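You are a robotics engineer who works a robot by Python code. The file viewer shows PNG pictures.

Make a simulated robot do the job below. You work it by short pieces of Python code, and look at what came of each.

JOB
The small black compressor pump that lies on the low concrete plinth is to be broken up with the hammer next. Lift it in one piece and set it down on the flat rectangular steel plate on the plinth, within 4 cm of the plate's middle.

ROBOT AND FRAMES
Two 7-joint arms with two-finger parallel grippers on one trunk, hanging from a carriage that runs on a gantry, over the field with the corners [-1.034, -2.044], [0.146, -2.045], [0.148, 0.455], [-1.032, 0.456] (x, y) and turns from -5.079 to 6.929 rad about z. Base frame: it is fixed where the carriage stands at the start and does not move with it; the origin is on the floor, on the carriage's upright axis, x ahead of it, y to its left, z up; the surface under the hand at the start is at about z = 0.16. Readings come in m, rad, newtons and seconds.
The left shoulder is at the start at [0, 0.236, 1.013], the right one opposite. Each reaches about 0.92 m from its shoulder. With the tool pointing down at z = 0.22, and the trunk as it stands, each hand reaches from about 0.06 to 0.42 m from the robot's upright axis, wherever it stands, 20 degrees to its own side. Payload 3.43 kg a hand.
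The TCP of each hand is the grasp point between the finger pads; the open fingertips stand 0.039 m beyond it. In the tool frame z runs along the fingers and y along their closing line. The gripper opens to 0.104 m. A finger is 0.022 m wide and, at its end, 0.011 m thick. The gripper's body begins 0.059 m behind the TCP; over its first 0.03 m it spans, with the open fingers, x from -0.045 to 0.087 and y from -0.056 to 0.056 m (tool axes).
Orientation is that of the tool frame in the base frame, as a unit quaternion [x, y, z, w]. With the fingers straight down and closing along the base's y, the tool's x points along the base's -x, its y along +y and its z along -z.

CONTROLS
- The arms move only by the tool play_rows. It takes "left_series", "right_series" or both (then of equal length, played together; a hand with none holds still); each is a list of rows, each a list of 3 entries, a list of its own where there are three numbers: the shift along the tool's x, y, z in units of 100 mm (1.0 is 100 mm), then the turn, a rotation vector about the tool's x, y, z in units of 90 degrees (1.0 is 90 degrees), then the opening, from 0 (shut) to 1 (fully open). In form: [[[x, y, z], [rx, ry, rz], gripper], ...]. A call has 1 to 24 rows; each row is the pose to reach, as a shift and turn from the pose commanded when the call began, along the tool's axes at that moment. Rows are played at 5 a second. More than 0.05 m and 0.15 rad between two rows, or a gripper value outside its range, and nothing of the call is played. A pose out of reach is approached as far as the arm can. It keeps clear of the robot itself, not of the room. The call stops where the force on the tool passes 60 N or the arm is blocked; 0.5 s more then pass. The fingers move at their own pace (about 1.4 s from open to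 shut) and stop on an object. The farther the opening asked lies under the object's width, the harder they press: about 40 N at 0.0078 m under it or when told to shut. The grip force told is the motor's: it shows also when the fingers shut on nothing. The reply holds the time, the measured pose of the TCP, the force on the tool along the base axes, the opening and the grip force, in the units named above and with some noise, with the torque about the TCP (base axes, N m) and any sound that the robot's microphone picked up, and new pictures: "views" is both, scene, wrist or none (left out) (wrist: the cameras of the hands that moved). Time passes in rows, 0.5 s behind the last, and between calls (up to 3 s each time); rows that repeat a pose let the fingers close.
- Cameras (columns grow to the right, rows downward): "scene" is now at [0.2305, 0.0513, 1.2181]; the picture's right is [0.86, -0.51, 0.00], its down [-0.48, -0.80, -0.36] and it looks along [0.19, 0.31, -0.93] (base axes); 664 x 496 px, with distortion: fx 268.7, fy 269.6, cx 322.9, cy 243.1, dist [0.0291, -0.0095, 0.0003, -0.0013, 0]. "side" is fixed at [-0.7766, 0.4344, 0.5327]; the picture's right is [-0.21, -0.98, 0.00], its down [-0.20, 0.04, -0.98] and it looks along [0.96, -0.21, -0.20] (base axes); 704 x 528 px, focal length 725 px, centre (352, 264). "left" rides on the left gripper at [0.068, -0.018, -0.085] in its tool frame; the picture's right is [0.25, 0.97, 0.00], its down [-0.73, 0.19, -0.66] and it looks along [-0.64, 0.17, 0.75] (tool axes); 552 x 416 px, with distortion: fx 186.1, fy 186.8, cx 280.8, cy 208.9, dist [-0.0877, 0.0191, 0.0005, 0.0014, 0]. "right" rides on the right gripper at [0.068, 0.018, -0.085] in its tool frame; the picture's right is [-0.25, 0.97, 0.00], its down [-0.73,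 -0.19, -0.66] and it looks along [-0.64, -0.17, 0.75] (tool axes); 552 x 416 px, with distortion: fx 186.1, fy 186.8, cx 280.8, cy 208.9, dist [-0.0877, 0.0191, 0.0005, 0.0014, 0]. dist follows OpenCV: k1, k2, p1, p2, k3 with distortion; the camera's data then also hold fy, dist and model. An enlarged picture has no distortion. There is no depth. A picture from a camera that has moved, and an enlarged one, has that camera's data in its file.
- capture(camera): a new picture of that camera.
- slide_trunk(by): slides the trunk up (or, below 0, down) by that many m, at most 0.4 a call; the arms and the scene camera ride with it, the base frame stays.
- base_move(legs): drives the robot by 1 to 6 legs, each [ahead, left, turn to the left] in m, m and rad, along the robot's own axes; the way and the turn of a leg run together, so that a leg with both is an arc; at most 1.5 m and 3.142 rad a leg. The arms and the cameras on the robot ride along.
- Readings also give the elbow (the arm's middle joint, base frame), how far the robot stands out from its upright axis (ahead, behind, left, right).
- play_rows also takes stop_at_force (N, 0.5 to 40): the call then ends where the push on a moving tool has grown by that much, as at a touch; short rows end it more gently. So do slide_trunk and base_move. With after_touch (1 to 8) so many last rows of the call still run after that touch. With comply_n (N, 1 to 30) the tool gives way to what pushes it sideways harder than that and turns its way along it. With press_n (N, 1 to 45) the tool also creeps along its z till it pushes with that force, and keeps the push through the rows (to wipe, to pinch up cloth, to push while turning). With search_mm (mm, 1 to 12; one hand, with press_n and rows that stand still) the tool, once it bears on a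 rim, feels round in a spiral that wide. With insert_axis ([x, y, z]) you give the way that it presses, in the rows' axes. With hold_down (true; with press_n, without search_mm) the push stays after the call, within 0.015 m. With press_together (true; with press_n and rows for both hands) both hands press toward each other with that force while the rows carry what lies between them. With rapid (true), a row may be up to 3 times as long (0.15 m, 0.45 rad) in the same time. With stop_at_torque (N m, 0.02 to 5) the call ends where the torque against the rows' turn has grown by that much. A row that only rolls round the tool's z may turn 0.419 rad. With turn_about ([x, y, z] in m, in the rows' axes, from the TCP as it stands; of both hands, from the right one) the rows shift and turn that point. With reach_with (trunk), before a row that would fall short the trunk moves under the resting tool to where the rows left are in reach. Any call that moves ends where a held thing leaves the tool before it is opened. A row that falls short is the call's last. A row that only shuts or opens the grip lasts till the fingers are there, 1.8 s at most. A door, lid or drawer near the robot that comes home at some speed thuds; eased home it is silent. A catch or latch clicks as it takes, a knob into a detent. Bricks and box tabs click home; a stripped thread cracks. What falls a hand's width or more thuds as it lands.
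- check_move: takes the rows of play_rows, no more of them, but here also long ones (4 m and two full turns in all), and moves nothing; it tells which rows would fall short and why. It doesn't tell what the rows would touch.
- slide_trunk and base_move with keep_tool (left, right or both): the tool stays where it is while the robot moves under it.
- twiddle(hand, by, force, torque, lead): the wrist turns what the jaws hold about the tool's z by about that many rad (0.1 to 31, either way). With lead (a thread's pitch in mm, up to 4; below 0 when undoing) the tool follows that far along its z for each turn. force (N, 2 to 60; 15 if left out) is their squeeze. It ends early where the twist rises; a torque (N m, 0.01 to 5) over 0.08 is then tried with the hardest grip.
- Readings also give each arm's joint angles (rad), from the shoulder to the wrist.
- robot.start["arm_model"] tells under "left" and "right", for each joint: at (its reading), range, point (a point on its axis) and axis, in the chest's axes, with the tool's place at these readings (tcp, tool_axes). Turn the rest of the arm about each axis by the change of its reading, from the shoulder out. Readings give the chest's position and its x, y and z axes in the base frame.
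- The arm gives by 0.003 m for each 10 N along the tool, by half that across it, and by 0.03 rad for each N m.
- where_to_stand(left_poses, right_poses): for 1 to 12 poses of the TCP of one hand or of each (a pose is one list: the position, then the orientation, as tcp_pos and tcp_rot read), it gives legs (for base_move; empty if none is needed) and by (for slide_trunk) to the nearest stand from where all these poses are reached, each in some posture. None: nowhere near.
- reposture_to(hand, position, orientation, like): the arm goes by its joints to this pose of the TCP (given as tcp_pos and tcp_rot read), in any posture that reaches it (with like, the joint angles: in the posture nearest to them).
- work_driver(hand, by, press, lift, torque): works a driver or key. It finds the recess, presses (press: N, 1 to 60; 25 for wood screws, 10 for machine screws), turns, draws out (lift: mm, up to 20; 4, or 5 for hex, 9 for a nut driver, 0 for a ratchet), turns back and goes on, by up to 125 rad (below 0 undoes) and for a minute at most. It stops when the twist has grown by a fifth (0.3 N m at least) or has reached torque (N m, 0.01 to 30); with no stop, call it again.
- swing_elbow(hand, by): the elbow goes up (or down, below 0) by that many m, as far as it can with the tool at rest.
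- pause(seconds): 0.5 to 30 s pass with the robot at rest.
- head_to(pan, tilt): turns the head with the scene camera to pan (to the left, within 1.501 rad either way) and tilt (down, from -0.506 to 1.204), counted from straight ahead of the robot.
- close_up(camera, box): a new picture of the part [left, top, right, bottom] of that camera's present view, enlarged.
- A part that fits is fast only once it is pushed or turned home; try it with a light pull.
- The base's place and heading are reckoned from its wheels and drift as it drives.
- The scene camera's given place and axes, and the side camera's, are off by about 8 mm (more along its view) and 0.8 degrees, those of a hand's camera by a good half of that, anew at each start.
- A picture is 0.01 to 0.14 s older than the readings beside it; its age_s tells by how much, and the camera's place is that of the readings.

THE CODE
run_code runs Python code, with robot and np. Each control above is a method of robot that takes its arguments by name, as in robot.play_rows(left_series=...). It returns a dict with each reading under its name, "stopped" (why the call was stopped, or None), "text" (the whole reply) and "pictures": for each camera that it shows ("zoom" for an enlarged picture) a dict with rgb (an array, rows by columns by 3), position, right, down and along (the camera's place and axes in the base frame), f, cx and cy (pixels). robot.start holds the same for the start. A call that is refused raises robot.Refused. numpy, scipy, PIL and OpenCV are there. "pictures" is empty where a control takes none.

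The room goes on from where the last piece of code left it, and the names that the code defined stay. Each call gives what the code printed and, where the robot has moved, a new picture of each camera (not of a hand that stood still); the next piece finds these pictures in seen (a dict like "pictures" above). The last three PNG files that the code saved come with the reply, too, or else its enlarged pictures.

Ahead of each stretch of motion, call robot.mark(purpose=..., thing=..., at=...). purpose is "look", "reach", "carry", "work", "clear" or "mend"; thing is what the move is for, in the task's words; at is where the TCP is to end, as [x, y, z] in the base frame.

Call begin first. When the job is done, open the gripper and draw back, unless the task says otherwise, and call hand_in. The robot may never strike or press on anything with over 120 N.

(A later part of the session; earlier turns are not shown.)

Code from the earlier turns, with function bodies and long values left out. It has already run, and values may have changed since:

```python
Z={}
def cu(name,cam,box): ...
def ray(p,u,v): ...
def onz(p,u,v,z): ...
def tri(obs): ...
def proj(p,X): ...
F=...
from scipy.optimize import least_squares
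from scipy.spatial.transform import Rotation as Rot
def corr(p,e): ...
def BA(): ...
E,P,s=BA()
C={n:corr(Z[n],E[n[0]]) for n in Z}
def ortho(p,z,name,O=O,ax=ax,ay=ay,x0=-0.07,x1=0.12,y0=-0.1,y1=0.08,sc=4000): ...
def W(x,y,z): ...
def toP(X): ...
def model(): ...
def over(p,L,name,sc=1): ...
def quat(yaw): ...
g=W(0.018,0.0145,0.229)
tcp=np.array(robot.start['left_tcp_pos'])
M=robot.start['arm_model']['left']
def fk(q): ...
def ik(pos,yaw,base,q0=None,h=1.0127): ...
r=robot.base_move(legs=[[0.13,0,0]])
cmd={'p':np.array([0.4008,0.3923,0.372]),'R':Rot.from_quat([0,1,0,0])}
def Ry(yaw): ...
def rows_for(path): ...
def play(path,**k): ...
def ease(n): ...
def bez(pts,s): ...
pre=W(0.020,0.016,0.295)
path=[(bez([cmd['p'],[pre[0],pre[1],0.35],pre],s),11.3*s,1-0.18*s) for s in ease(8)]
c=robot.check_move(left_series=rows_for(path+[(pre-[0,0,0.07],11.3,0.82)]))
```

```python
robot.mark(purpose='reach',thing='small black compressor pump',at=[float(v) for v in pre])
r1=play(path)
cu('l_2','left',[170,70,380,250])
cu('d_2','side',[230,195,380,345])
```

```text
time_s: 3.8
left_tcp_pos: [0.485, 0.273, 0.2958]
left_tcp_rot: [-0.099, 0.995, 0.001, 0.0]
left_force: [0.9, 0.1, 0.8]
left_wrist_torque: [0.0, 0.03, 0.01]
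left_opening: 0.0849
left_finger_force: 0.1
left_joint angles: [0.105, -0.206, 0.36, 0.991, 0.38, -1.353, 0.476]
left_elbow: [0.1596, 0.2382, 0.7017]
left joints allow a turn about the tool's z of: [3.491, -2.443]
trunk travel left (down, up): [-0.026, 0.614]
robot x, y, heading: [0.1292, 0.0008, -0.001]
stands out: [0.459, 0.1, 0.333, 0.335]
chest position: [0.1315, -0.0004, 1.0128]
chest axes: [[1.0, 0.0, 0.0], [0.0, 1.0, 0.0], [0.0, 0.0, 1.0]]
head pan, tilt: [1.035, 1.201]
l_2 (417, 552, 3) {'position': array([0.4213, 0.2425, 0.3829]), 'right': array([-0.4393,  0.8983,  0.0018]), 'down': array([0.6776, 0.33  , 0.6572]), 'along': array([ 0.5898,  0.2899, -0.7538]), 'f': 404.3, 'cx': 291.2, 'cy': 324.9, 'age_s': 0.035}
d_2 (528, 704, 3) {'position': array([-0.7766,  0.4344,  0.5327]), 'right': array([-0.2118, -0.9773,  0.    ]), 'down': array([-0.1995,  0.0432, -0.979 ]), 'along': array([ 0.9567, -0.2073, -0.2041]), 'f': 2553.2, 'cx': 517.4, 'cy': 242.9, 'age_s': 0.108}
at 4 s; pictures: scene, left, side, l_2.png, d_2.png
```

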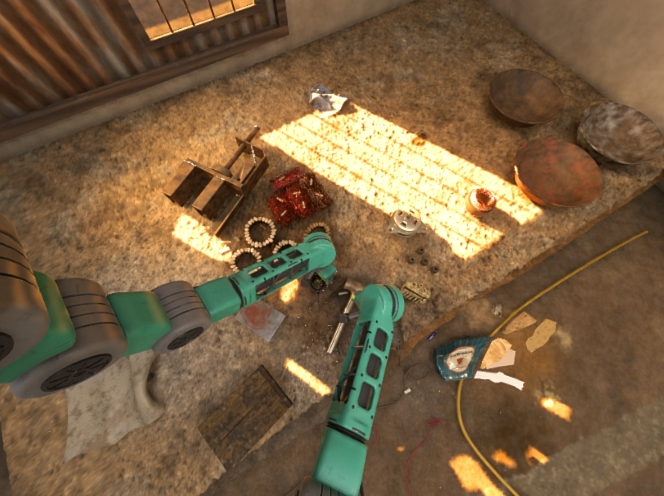

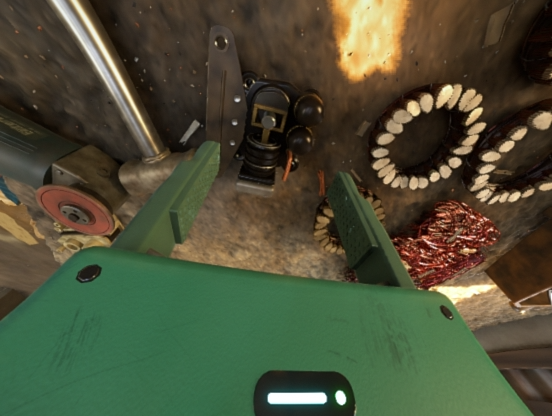

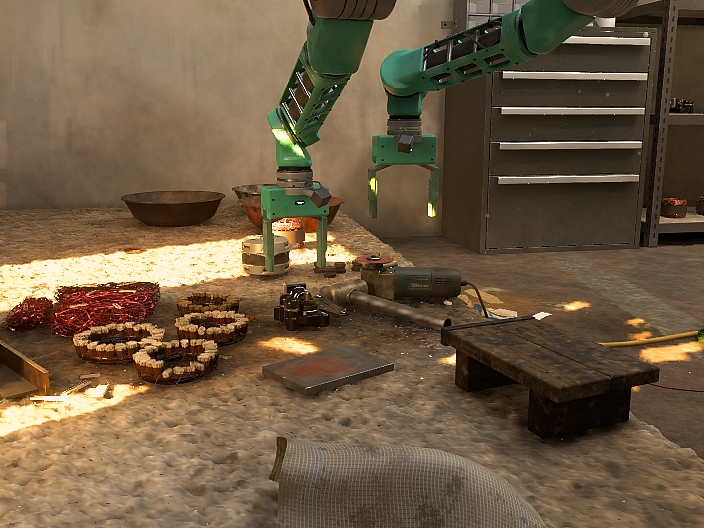

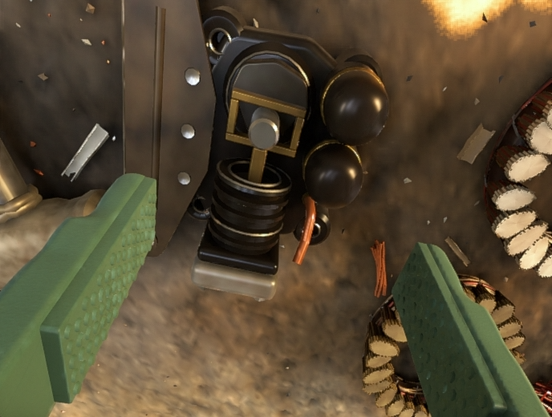

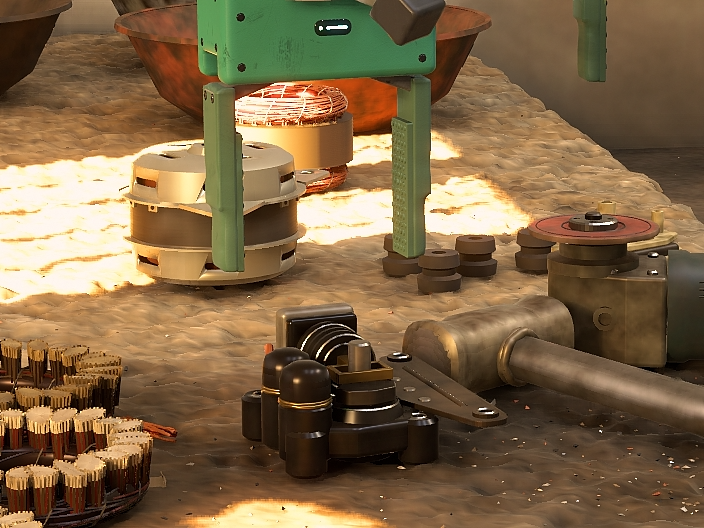

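```python
F['pin'].append(('l_2',264,134));F['rivet1'].append(('l_2',192.5,76));F['rivet2'].append(('l_2',187.5,131));F['foot_nearR'].append(('l_2',219,40));F['tube_end'].append(('l_2',298,261))
T1=np.array(r1['left_tcp_pos']);R1=Rot.from_quat(r1['left_tcp_rot'])
T1=(T1+pre)/2
for n in('l_2','d_2'):
    for sy in(1,-1):
        for sx in(1,-1):
            X=T1+R1.apply([sx*0.011,sy*0.0425,0.039]);print(n,sy,sx,proj(corr(Z[n],E[n[0]]),X))
E,P,s=BA();print(s.cost,E)
for k in P:print(k,P[k],toP(P[k]))
C={n:corr(Z[n],E[n[0]]) for n in Z}
print('dome1',toP(tri([(C['s_pump2'],185,232),(C['d_pump'],244,262),(C['l_pump'],272,193),(C['l_2'],357,110)])[0]))
print('dome2',toP(tri([(C['s_pump2'],248,177),(C['d_pump'],214,239),(C['l_pump'],290,249),(C['l_2'],334,178)])[0]))
ortho(C['l_2'],0.2,'o3.png',sc=4500,y0=-0.07)
cu('d_3','side',[280,250,340,295])
```

```text
l_2 1 1 [[413.593  237.7756]]
l_2 1 -1 [[388.1088 287.5677]]
l_2 -1 1 [[164.4602 177.2514]]
l_2 -1 -1 [[161.2359 238.0976]]
d_2 1 1 [[241.7778 271.5004]]
d_2 1 -1 [[228.8743 262.7533]]
d_2 -1 1 [[401.6338 258.4615]]
d_2 -1 -1 [[386.6629 250.1262]]
10.571284228693292 {'s': array([ 0.0023, -0.0002, -0.0029, -0.0061, -0.0014,  0.0029]), 'd': array([ 0.0018, -0.0021, -0.0007, -0.0058,  0.0018,  0.0091]), 'l': array([ 0.0007, -0.0001, -0.0003,  0.0052, -0.001 , -0.0004]), 'r': array([-0.002 ,  0.0008,  0.0014,  0.0012, -0.0003,  0.0036])}
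pin [0.4685 0.2544 0.2182] [-0.001   0.0013  0.2182]
brk_near [0.4348 0.1957 0.188 ] [-0.0456 -0.0496  0.188 ]
brk_far [0.5543 0.2199 0.1878] [ 0.0764 -0.0493  0.1878]
foot_nearR [0.4533 0.2266 0.1827] [-0.0214 -0.023   0.1827]
foot_farL [0.5123 0.3014 0.1825] [0.0512 0.0388 0.1825]
tube_end [0.5209 0.2949 0.2057] [0.0583 0.0308 0.2057]
rivet1 [0.4696 0.2209 0.1868] [-0.0065 -0.0318  0.1868]
rivet2 [0.4914 0.2253 0.1866] [ 0.0158 -0.0317  0.1866]
pA [0.2298 0.3543 0.17  ] [-0.2155  0.146   0.17  ]
pB [0.3021 0.213  0.1705] [-0.1723 -0.0067  0.1705]
pC [0.2062 0.1637 0.1711] [-0.276  -0.0363  0.1711]
pD [0.133  0.3048 0.1709] [-0.32    0.1165  0.1709]
dome1 [-0.015   0.035   0.2036]
dome2 [0.0135 0.035  0.2035]
d_3 (528, 704, 3) {'position': array([-0.7766,  0.4344,  0.5327]), 'right': array([-0.2118, -0.9773,  0.    ]), 'down': array([-0.1995,  0.0432, -0.979 ]), 'along': array([ 0.9567, -0.2073, -0.2041]), 'f': 8510.6, 'cx': 844.8, 'cy': 164.3, 'age_s': 0.108}
at 4 s; pictures: o3.png, d_3.png
```

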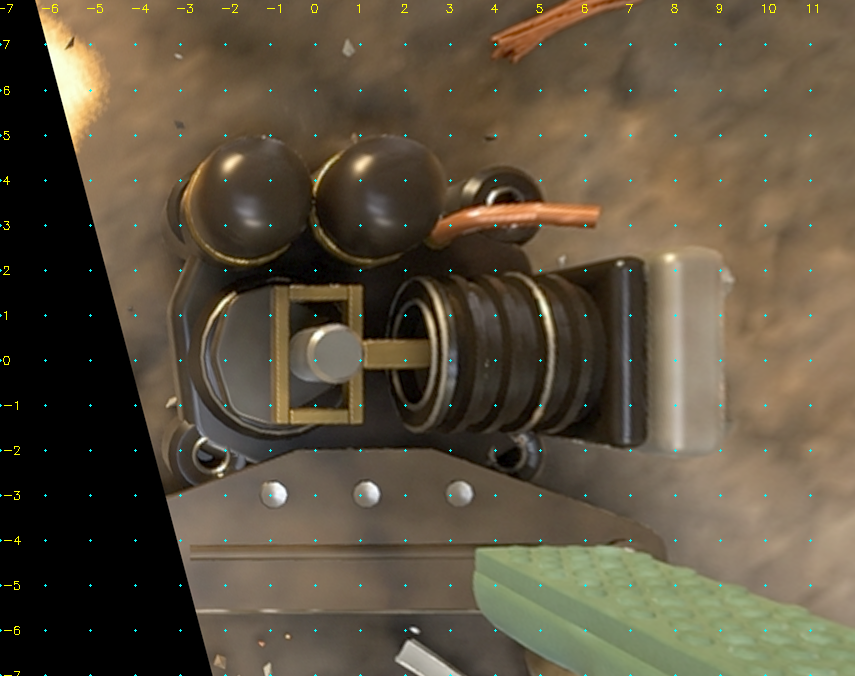

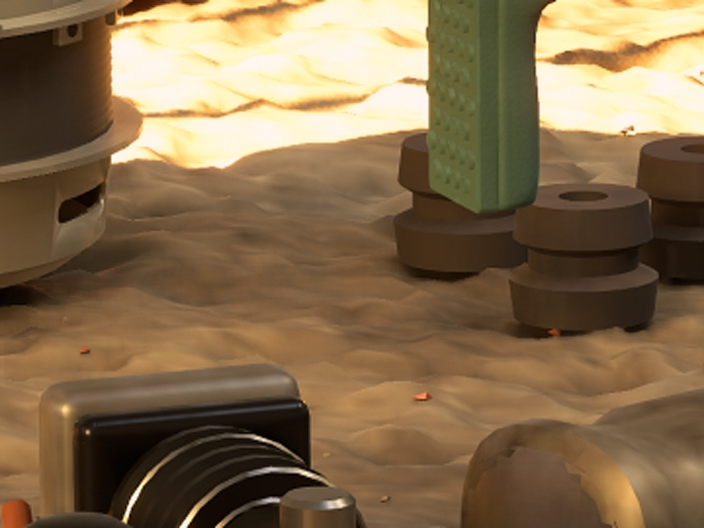

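```python
g=W(0.0195,0.0165,0.2295);print(g)
robot.mark(purpose='reach',thing='small black compressor pump',at=[float(v) for v in g])
p0=cmd['p'].copy()
path=[(p0+(g-p0)*s,11.3,0.82) for s in ease(6)]+[(g,11.3,0.0)]
r2=play(path)
cu('l_3','left',[160,50,400,270])
cu('d_4','side',[250,255,360,345])
```

```text
[0.4856 0.2733 0.2295]
time_s: 10.5
left_tcp_pos: [0.4851, 0.2733, 0.2293]
left_tcp_rot: [-0.098, 0.995, 0.001, 0.0]
left_force: [-0.3, -0.5, -0.7]
left_wrist_torque: [-0.16, -0.15, -0.16]
left_opening: 0.0632
left_finger_force: 39.5
left_joint angles: [0.105, 0.042, 0.176, 0.705, 0.29, -1.08, 0.384]
left_elbow: [0.2075, 0.2464, 0.7017]
left joints allow a turn about the tool's z of: [3.316, -2.618]
trunk travel left (down, up): [-0.026, 0.614]
robot x, y, heading: [0.1292, 0.0008, -0.001]
stands out: [0.459, 0.099, 0.333, 0.335]
chest position: [0.1316, -0.0004, 1.0128]
chest axes: [[1.0, 0.0, 0.0001], [0.0, 1.0, 0.0], [-0.0001, 0.0, 1.0]]
head pan, tilt: [1.035, 1.201]
l_3 (417, 552, 3) {'position': array([0.4211, 0.2419, 0.3152]), 'right': array([-0.4357,  0.9001,  0.0029]), 'down': array([0.6796, 0.3268, 0.6568]), 'along': array([ 0.5902,  0.2882, -0.7541]), 'f': 327.0, 'cx': 278.8, 'cy': 305.1, 'age_s': 0.04}
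d_4 (528, 704, 3) {'position': array([-0.7766,  0.4344,  0.5327]), 'right': array([-0.2118, -0.9773,  0.    ]), 'down': array([-0.1995,  0.0432, -0.979 ]), 'along': array([ 0.9567, -0.2073, -0.2041]), 'f': 4255.3, 'cx': 627.7, 'cy': 52.8, 'age_s': 0.114}
at 11 s; pictures: scene, left, side, l_3.png, d_4.png
```

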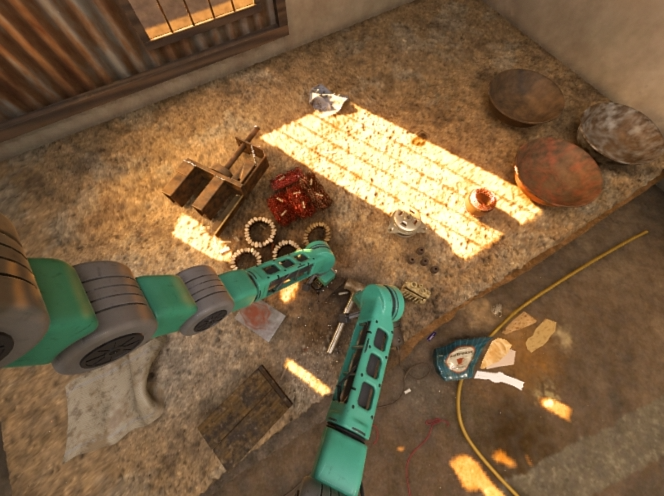

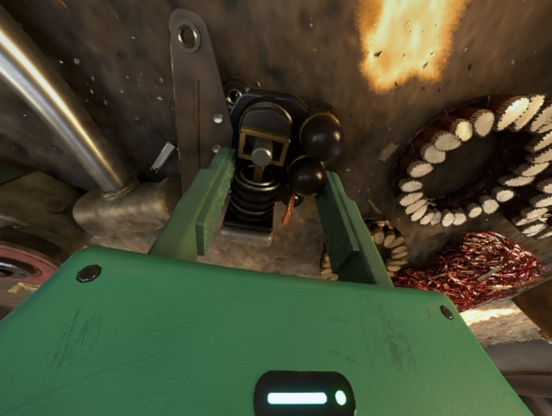

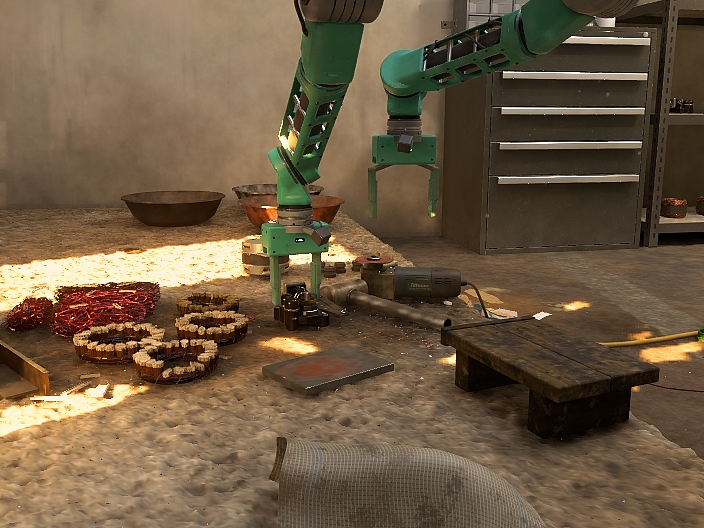

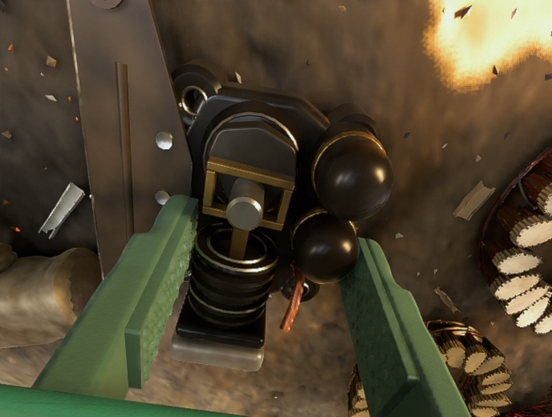

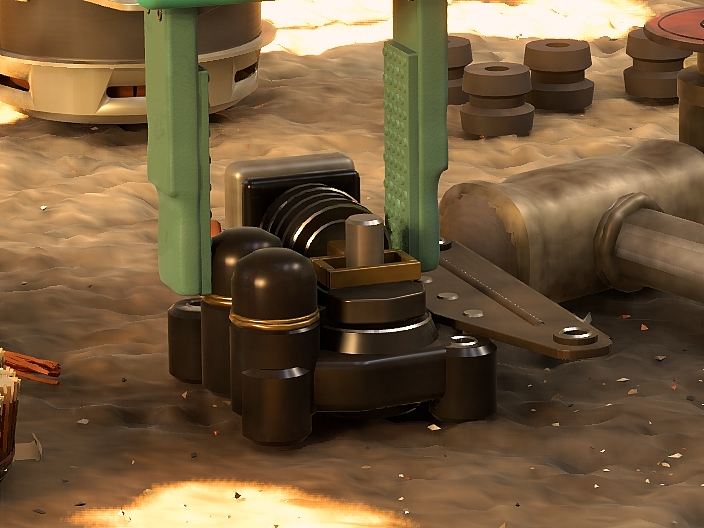

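```python
pc=np.mean([P[k] for k in('pA','pB','pC','pD')],0)
sd=(P['pB']-P['pC']+P['pA']-P['pD']);pyaw=np.degrees(np.arctan2(sd[1],sd[0]));print(pc,pyaw)
mid=np.array([0.015,0.001,0])   # pump middle in pump frame
off=np.array([0.0195,0.0165,0])-mid
tgt=pc+Rot.from_euler('z',pyaw,degrees=True).apply(off);tgt[2]=g[2]+0.012;print(tgt)
robot.mark(purpose='carry',thing='small black compressor pump',at=[float(v) for v in tgt])
up=g+[-0.006,0,0.045]
path=[(bez([g,g+[0,0,0.03],up],s),11.3,0.0) for s in ease(6)]
r3=play(path)
cu('l_4','left',[160,50,400,270])
cu('d_5','side',[240,235,370,345])
```

```text
[0.2178 0.2589 0.1706] 27.138497639437926
[0.2147 0.2748 0.2415]
time_s: 13.6
left_tcp_pos: [0.4777, 0.2733, 0.272]
left_tcp_rot: [-0.099, 0.995, 0.002, 0.0]
left_force: [-0.4, -0.6, -14.6]
left_wrist_torque: [0.15, 0.01, 0.02]
left_opening: 0.0638
left_finger_force: 40.3
left_joint angles: [0.106, -0.155, 0.314, 0.911, 0.344, -1.26, 0.445]
left_elbow: [0.1702, 0.242, 0.6993]
left joints allow a turn about the tool's z of: [3.316, -2.443]
trunk travel left (down, up): [-0.026, 0.614]
robot x, y, heading: [0.1292, 0.0008, -0.001]
stands out: [0.459, 0.1, 0.333, 0.336]
chest position: [0.1311, -0.0008, 1.0128]
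chest axes: [[1.0, -0.0001, -0.0003], [0.0001, 1.0, -0.0004], [0.0003, 0.0004, 1.0]]
head pan, tilt: [1.035, 1.201]
l_4 (417, 552, 3) {'position': array([0.4137, 0.2426, 0.3555]), 'right': array([-0.4379,  0.899 ,  0.0033]), 'down': array([0.6793, 0.3284, 0.6563]), 'along': array([ 0.5889,  0.2896, -0.7546]), 'f': 327.0, 'cx': 278.8, 'cy': 305.1, 'age_s': 0.045}
d_5 (528, 704, 3) {'position': array([-0.7766,  0.4344,  0.5327]), 'right': array([-0.2118, -0.9773,  0.    ]), 'down': array([-0.1995,  0.0432, -0.979 ]), 'along': array([ 0.9567, -0.2073, -0.2041]), 'f': 3481.6, 'cx': 577.6, 'cy': 139.2, 'age_s': 0.062}
at 15 s; pictures: scene, left, side, l_4.png, d_5.png
```

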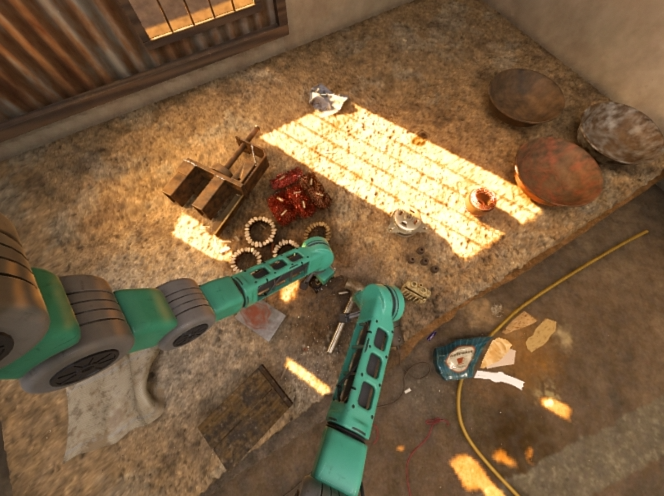

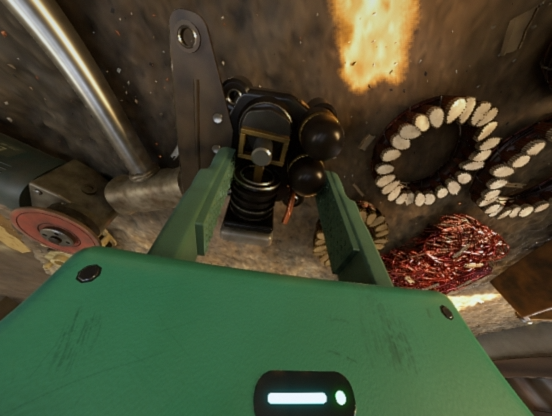

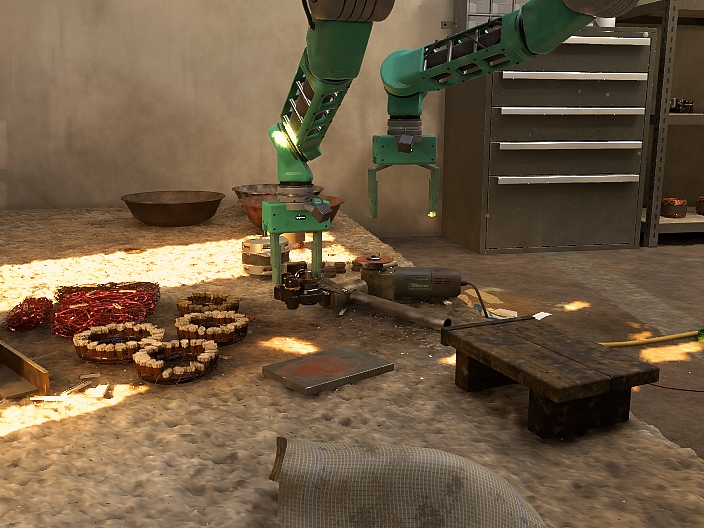

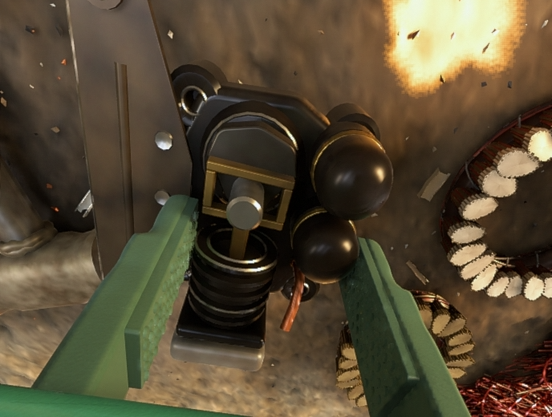

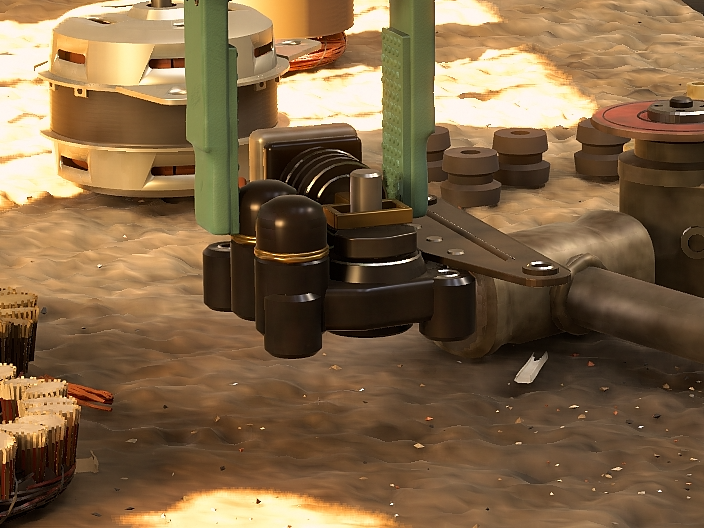

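```python
ab=tgt+[0,0,0.012]
p0=cmd['p'].copy()
path=[(bez([p0,[0.37,0.274,0.285],[ab[0],ab[1],0.29],ab],s),11.3+(pyaw-11.3)*s,0.0) for s in ease(16)]
c=robot.check_move(left_series=rows_for(path));print(c['text'])
if 'every row is in reach' in c['text']:
    robot.mark(purpose='carry',thing='small black compressor pump',at=[float(v) for v in tgt])
    r4=play(path)
    cu('d_6','side',[245,290,410,410])
```

```text
every row is in reach
time_s: 20.5
left_tcp_pos: [0.2131, 0.2752, 0.2493]
left_tcp_rot: [-0.235, 0.972, 0.001, -0.001]
left_force: [-0.5, -0.4, -13.9]
left_wrist_torque: [0.07, 0.09, -0.04]
left_opening: 0.0635
left_finger_force: 39.5
left_joint angles: [0.443, -0.822, 0.314, 1.351, 0.262, -0.986, 0.295]
left_elbow: [-0.0147, 0.1642, 0.742]
left joints allow a turn about the tool's z of: [3.316, -2.618]
trunk travel left (down, up): [-0.026, 0.614]
robot x, y, heading: [0.1292, 0.0008, -0.001]
stands out: [0.459, 0.233, 0.335, 0.336]
chest position: [0.1312, -0.0009, 1.0128]
chest axes: [[1.0, 0.0, -0.0002], [0.0, 1.0, -0.0004], [0.0002, 0.0004, 1.0]]
head pan, tilt: [1.035, 1.201]
d_6 (528, 704, 3) {'position': array([-0.7766,  0.4344,  0.5327]), 'right': array([-0.2118, -0.9773,  0.    ]), 'down': array([-0.1995,  0.0432, -0.979 ]), 'along': array([ 0.9567, -0.2073, -0.2041]), 'f': 3094.8, 'cx': 456.5, 'cy': -102.9, 'age_s': 0.063}
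at 21 s; pictures: scene, left, side, d_6.png
```

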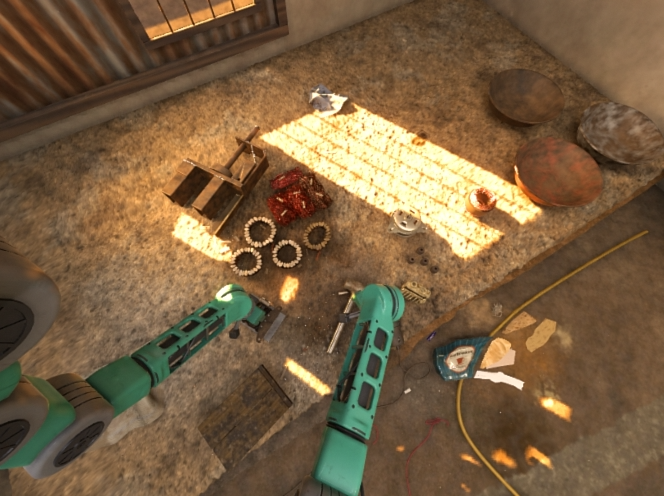

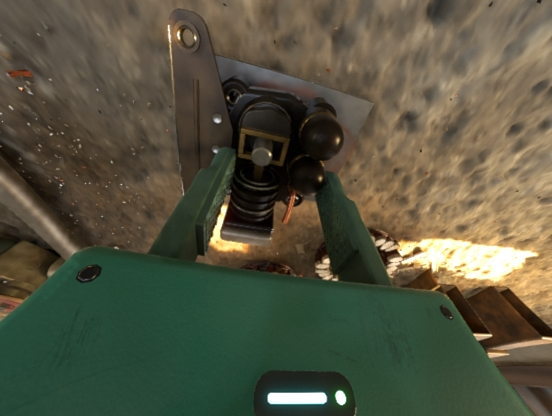

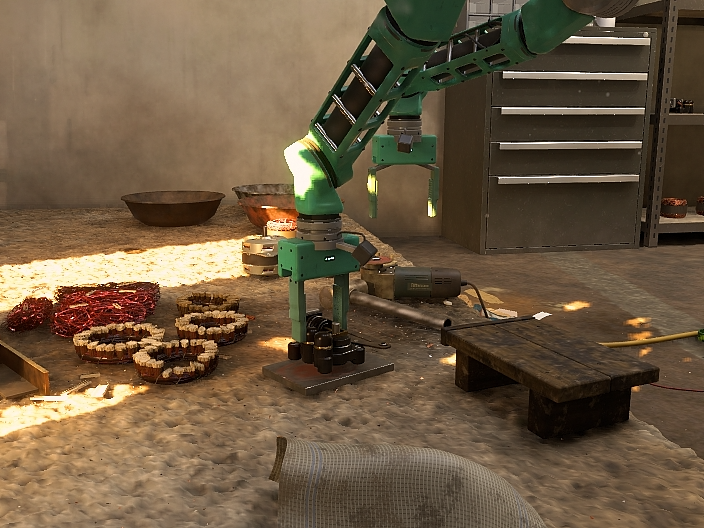

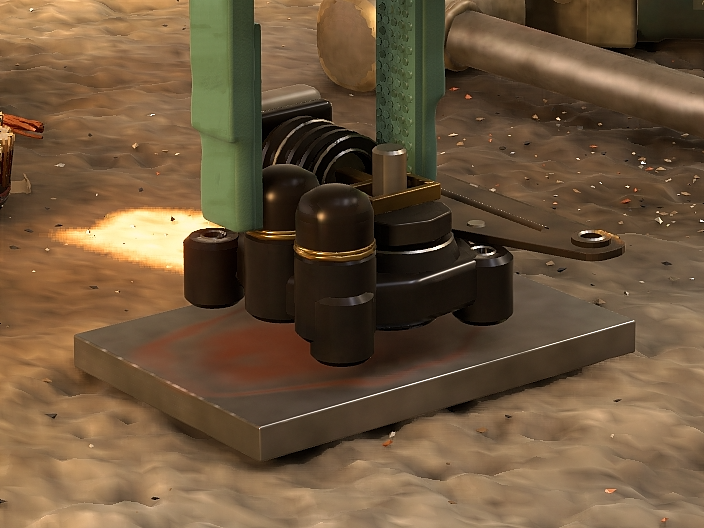

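```python
robot.mark(purpose='carry',thing='small black compressor pump',at=[float(v) for v in tgt])
p0=cmd['p'].copy();dn=tgt+[0.0005,0,-0.001]
path=[(p0+(dn-p0)*s,pyaw,0.0) for s in (0.25,0.5,0.68,0.8,0.9,1.0)]
r5=play(path,stop_at_force=13)
cu('d_7','side',[245,290,410,410])
```

```text
time_s: 23.1
left_tcp_pos: [0.2142, 0.2744, 0.2428]
left_tcp_rot: [-0.236, 0.972, 0.003, -0.003]
left_force: [-0.8, -4.3, 2.6]
left_wrist_torque: [0.25, 0.29, -0.02]
left_opening: 0.0635
left_finger_force: 40.3
left_joint angles: [0.431, -0.794, 0.304, 1.318, 0.246, -0.969, 0.307]
left_elbow: [-0.0119, 0.1679, 0.74]
left joints allow a turn about the tool's z of: [3.316, -2.618]
trunk travel left (down, up): [-0.026, 0.614]
robot x, y, heading: [0.1292, 0.0008, -0.001]
stands out: [0.459, 0.228, 0.335, 0.336]
chest position: [0.1304, -0.0015, 1.0132]
chest axes: [[1.0, -0.0001, -0.0002], [0.0001, 1.0, -0.0008], [0.0002, 0.0008, 1.0]]
head pan, tilt: [1.035, 1.201]
d_7 (528, 704, 3) {'position': array([-0.7766,  0.4344,  0.5327]), 'right': array([-0.2118, -0.9773,  0.    ]), 'down': array([-0.1995,  0.0432, -0.979 ]), 'along': array([ 0.9567, -0.2073, -0.2041]), 'f': 3094.8, 'cx': 456.5, 'cy': -102.9, 'age_s': 0.096}
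at 24 s; pictures: scene, left, side, d_7.png
```

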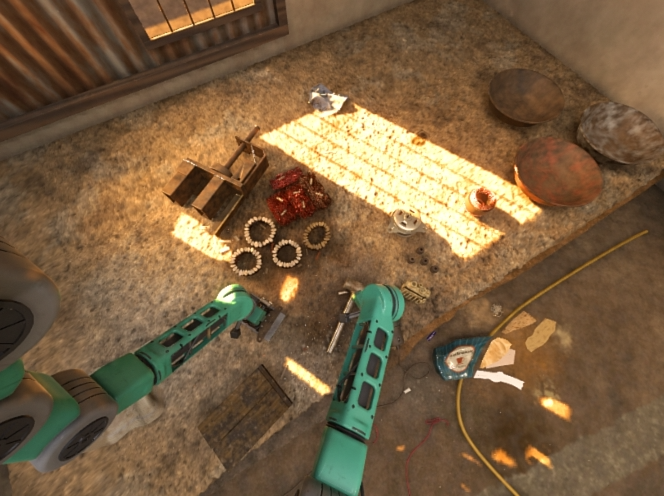

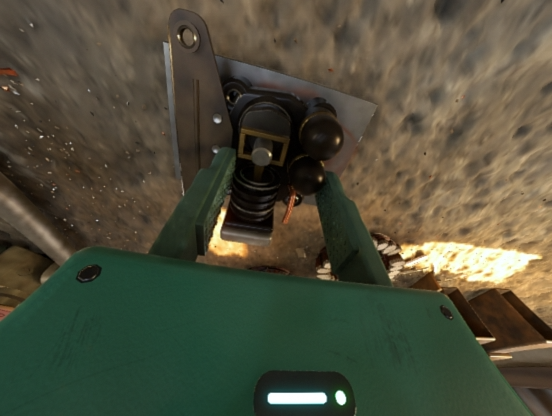

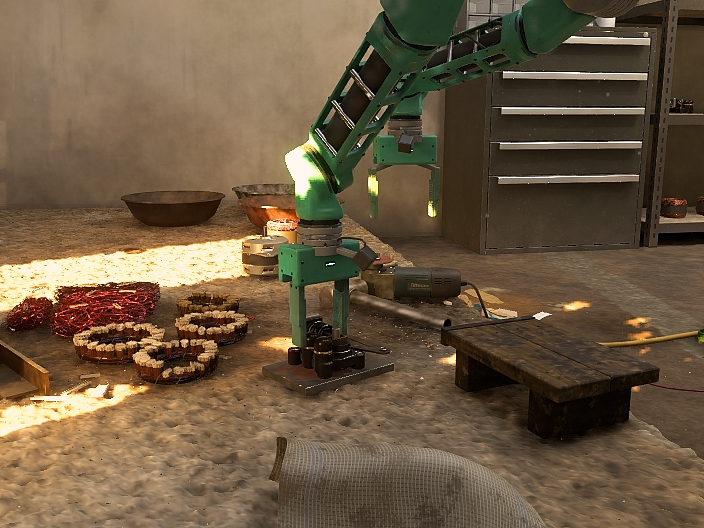

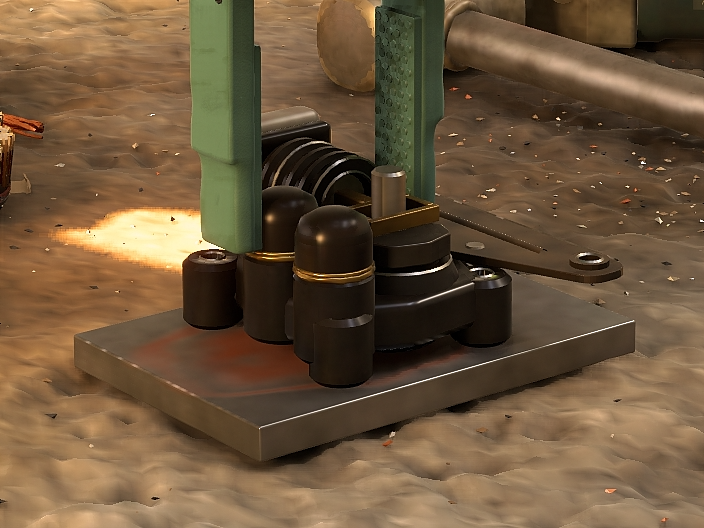

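```python
p0=cmd['p'].copy();end=p0+[0.0,0,0.12]
robot.mark(purpose='clear',thing='small black compressor pump',at=[float(v) for v in end])
p1=p0+[0,0,0.0015]
path=[(p1,pyaw,0.75),(p1,pyaw,0.88)]+[(p1+(end-p1)*s,pyaw,0.88+0.12*s) for s in ease(7)]
r6=play(path)
cu('d_8','side',[245,290,410,410])
cu('l_8','left',[180,30,370,200])
```

```text
time_s: 26.8
left_tcp_pos: [0.2141, 0.2745, 0.3603]
left_tcp_rot: [-0.235, 0.972, 0.001, 0.002]
left_force: [0.2, 0.1, -0.5]
left_wrist_torque: [-0.02, -0.06, -0.01]
left_opening: 0.1018
left_finger_force: 0.0
left_joint angles: [0.436, -1.016, 0.236, 1.869, 0.356, -1.279, 0.394]
left_elbow: [-0.0729, 0.1413, 0.7847]
left joints allow a turn about the tool's z of: [3.316, -2.618]
trunk travel left (down, up): [-0.026, 0.614]
robot x, y, heading: [0.1292, 0.0008, -0.001]
stands out: [0.459, 0.284, 0.338, 0.335]
chest position: [0.1303, -0.0004, 1.009]
chest axes: [[1.0, 0.0, 0.0], [0.0, 1.0, -0.0001], [0.0, 0.0001, 1.0]]
head pan, tilt: [1.035, 1.201]
d_8 (528, 704, 3) {'position': array([-0.7766,  0.4344,  0.5327]), 'right': array([-0.2118, -0.9773,  0.    ]), 'down': array([-0.1995,  0.0432, -0.979 ]), 'along': array([ 0.9567, -0.2073, -0.2041]), 'f': 3094.8, 'cx': 456.5, 'cy': -102.9, 'age_s': 0.102}
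l_8 (417, 552, 3) {'position': array([0.1615, 0.2277, 0.448 ]), 'right': array([-0.6673,  0.7448, -0.0012]), 'down': array([0.5592, 0.5022, 0.6596]), 'along': array([ 0.4919,  0.4394, -0.7516]), 'f': 414.7, 'cx': 291.8, 'cy': 436.8, 'age_s': 0.03}
at 27 s; pictures: scene, left, side, d_8.png, l_8.png
```

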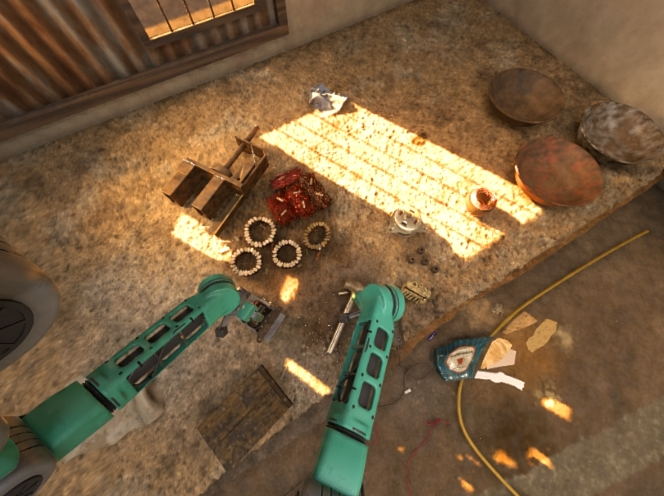

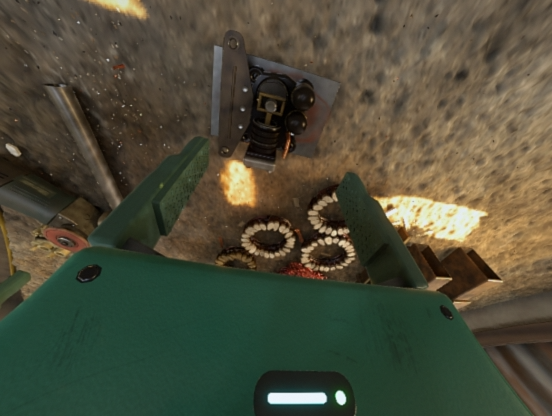

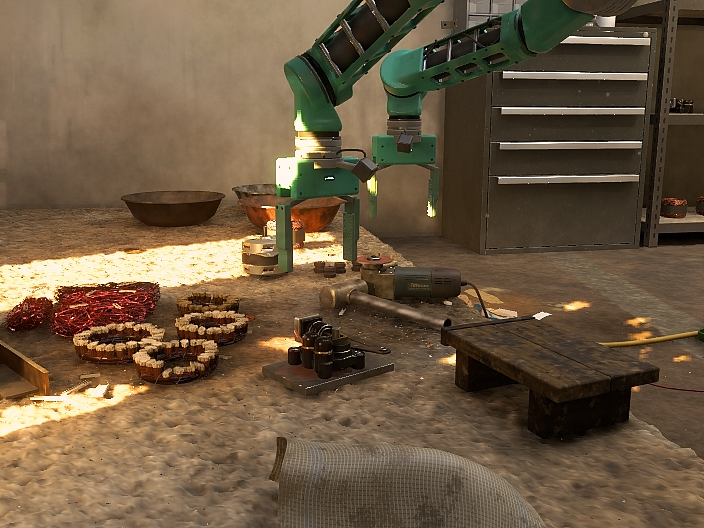

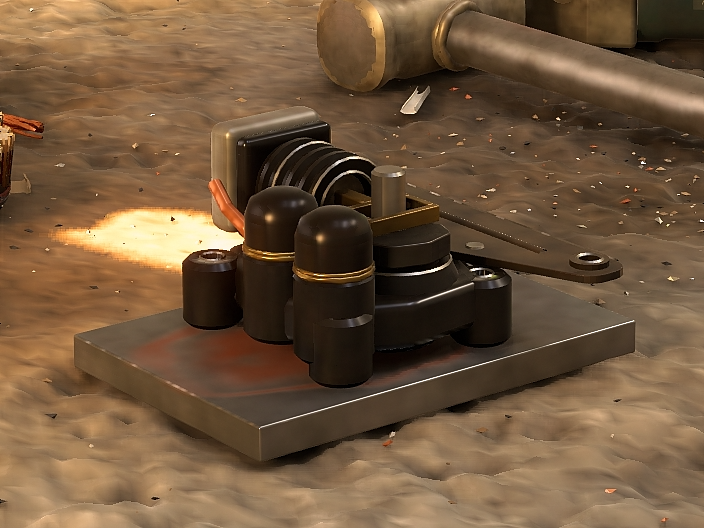

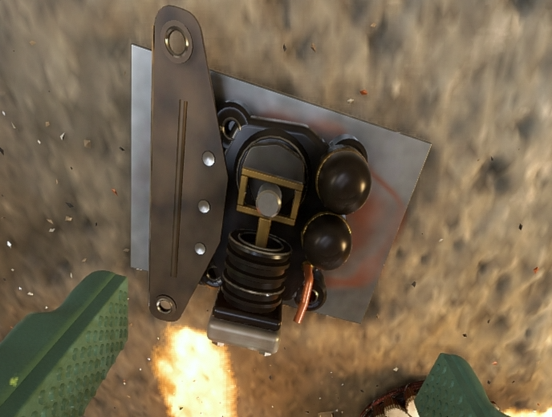

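```python
L=Z['l_8'];D=corr(Z['d_8'],E['d'])
cs=np.array([onz(L,u,v,0.171) for u,v in[(132,44),(432,144),(360,323),(131,268)]]);print(cs,cs.mean(0))
fm=(onz(L,231,126,0.195)+onz(L,308,296,0.195))/2
print('middle of the feet',fm,'off by',np.linalg.norm((fm-cs.mean(0))[:2]))
pin,e=tri([(L,269,205),(D,389,170)]);m=pin+Rot.from_euler('z',pyaw,degrees=True).apply([0.016,0,0]);print(pin,e,m,np.linalg.norm((m-pc)[:2]))
```

```text
[[0.2057 0.1626 0.171 ]
 [0.1323 0.3043 0.171 ]
 [0.2294 0.3536 0.171 ]
 [0.3036 0.2131 0.171 ]] [0.2177 0.2584 0.171 ]
middle of the feet [0.2146 0.2616 0.195 ] off by 0.004506564103949953
[0.2034 0.2507 0.2306] [0.0001 0.0001] [0.2177 0.258  0.2306] 0.0009692655310395646
at 27 s; pictures: none, as the robot has not moved
```

Request:
hand_in()

```text
Handed in.
```

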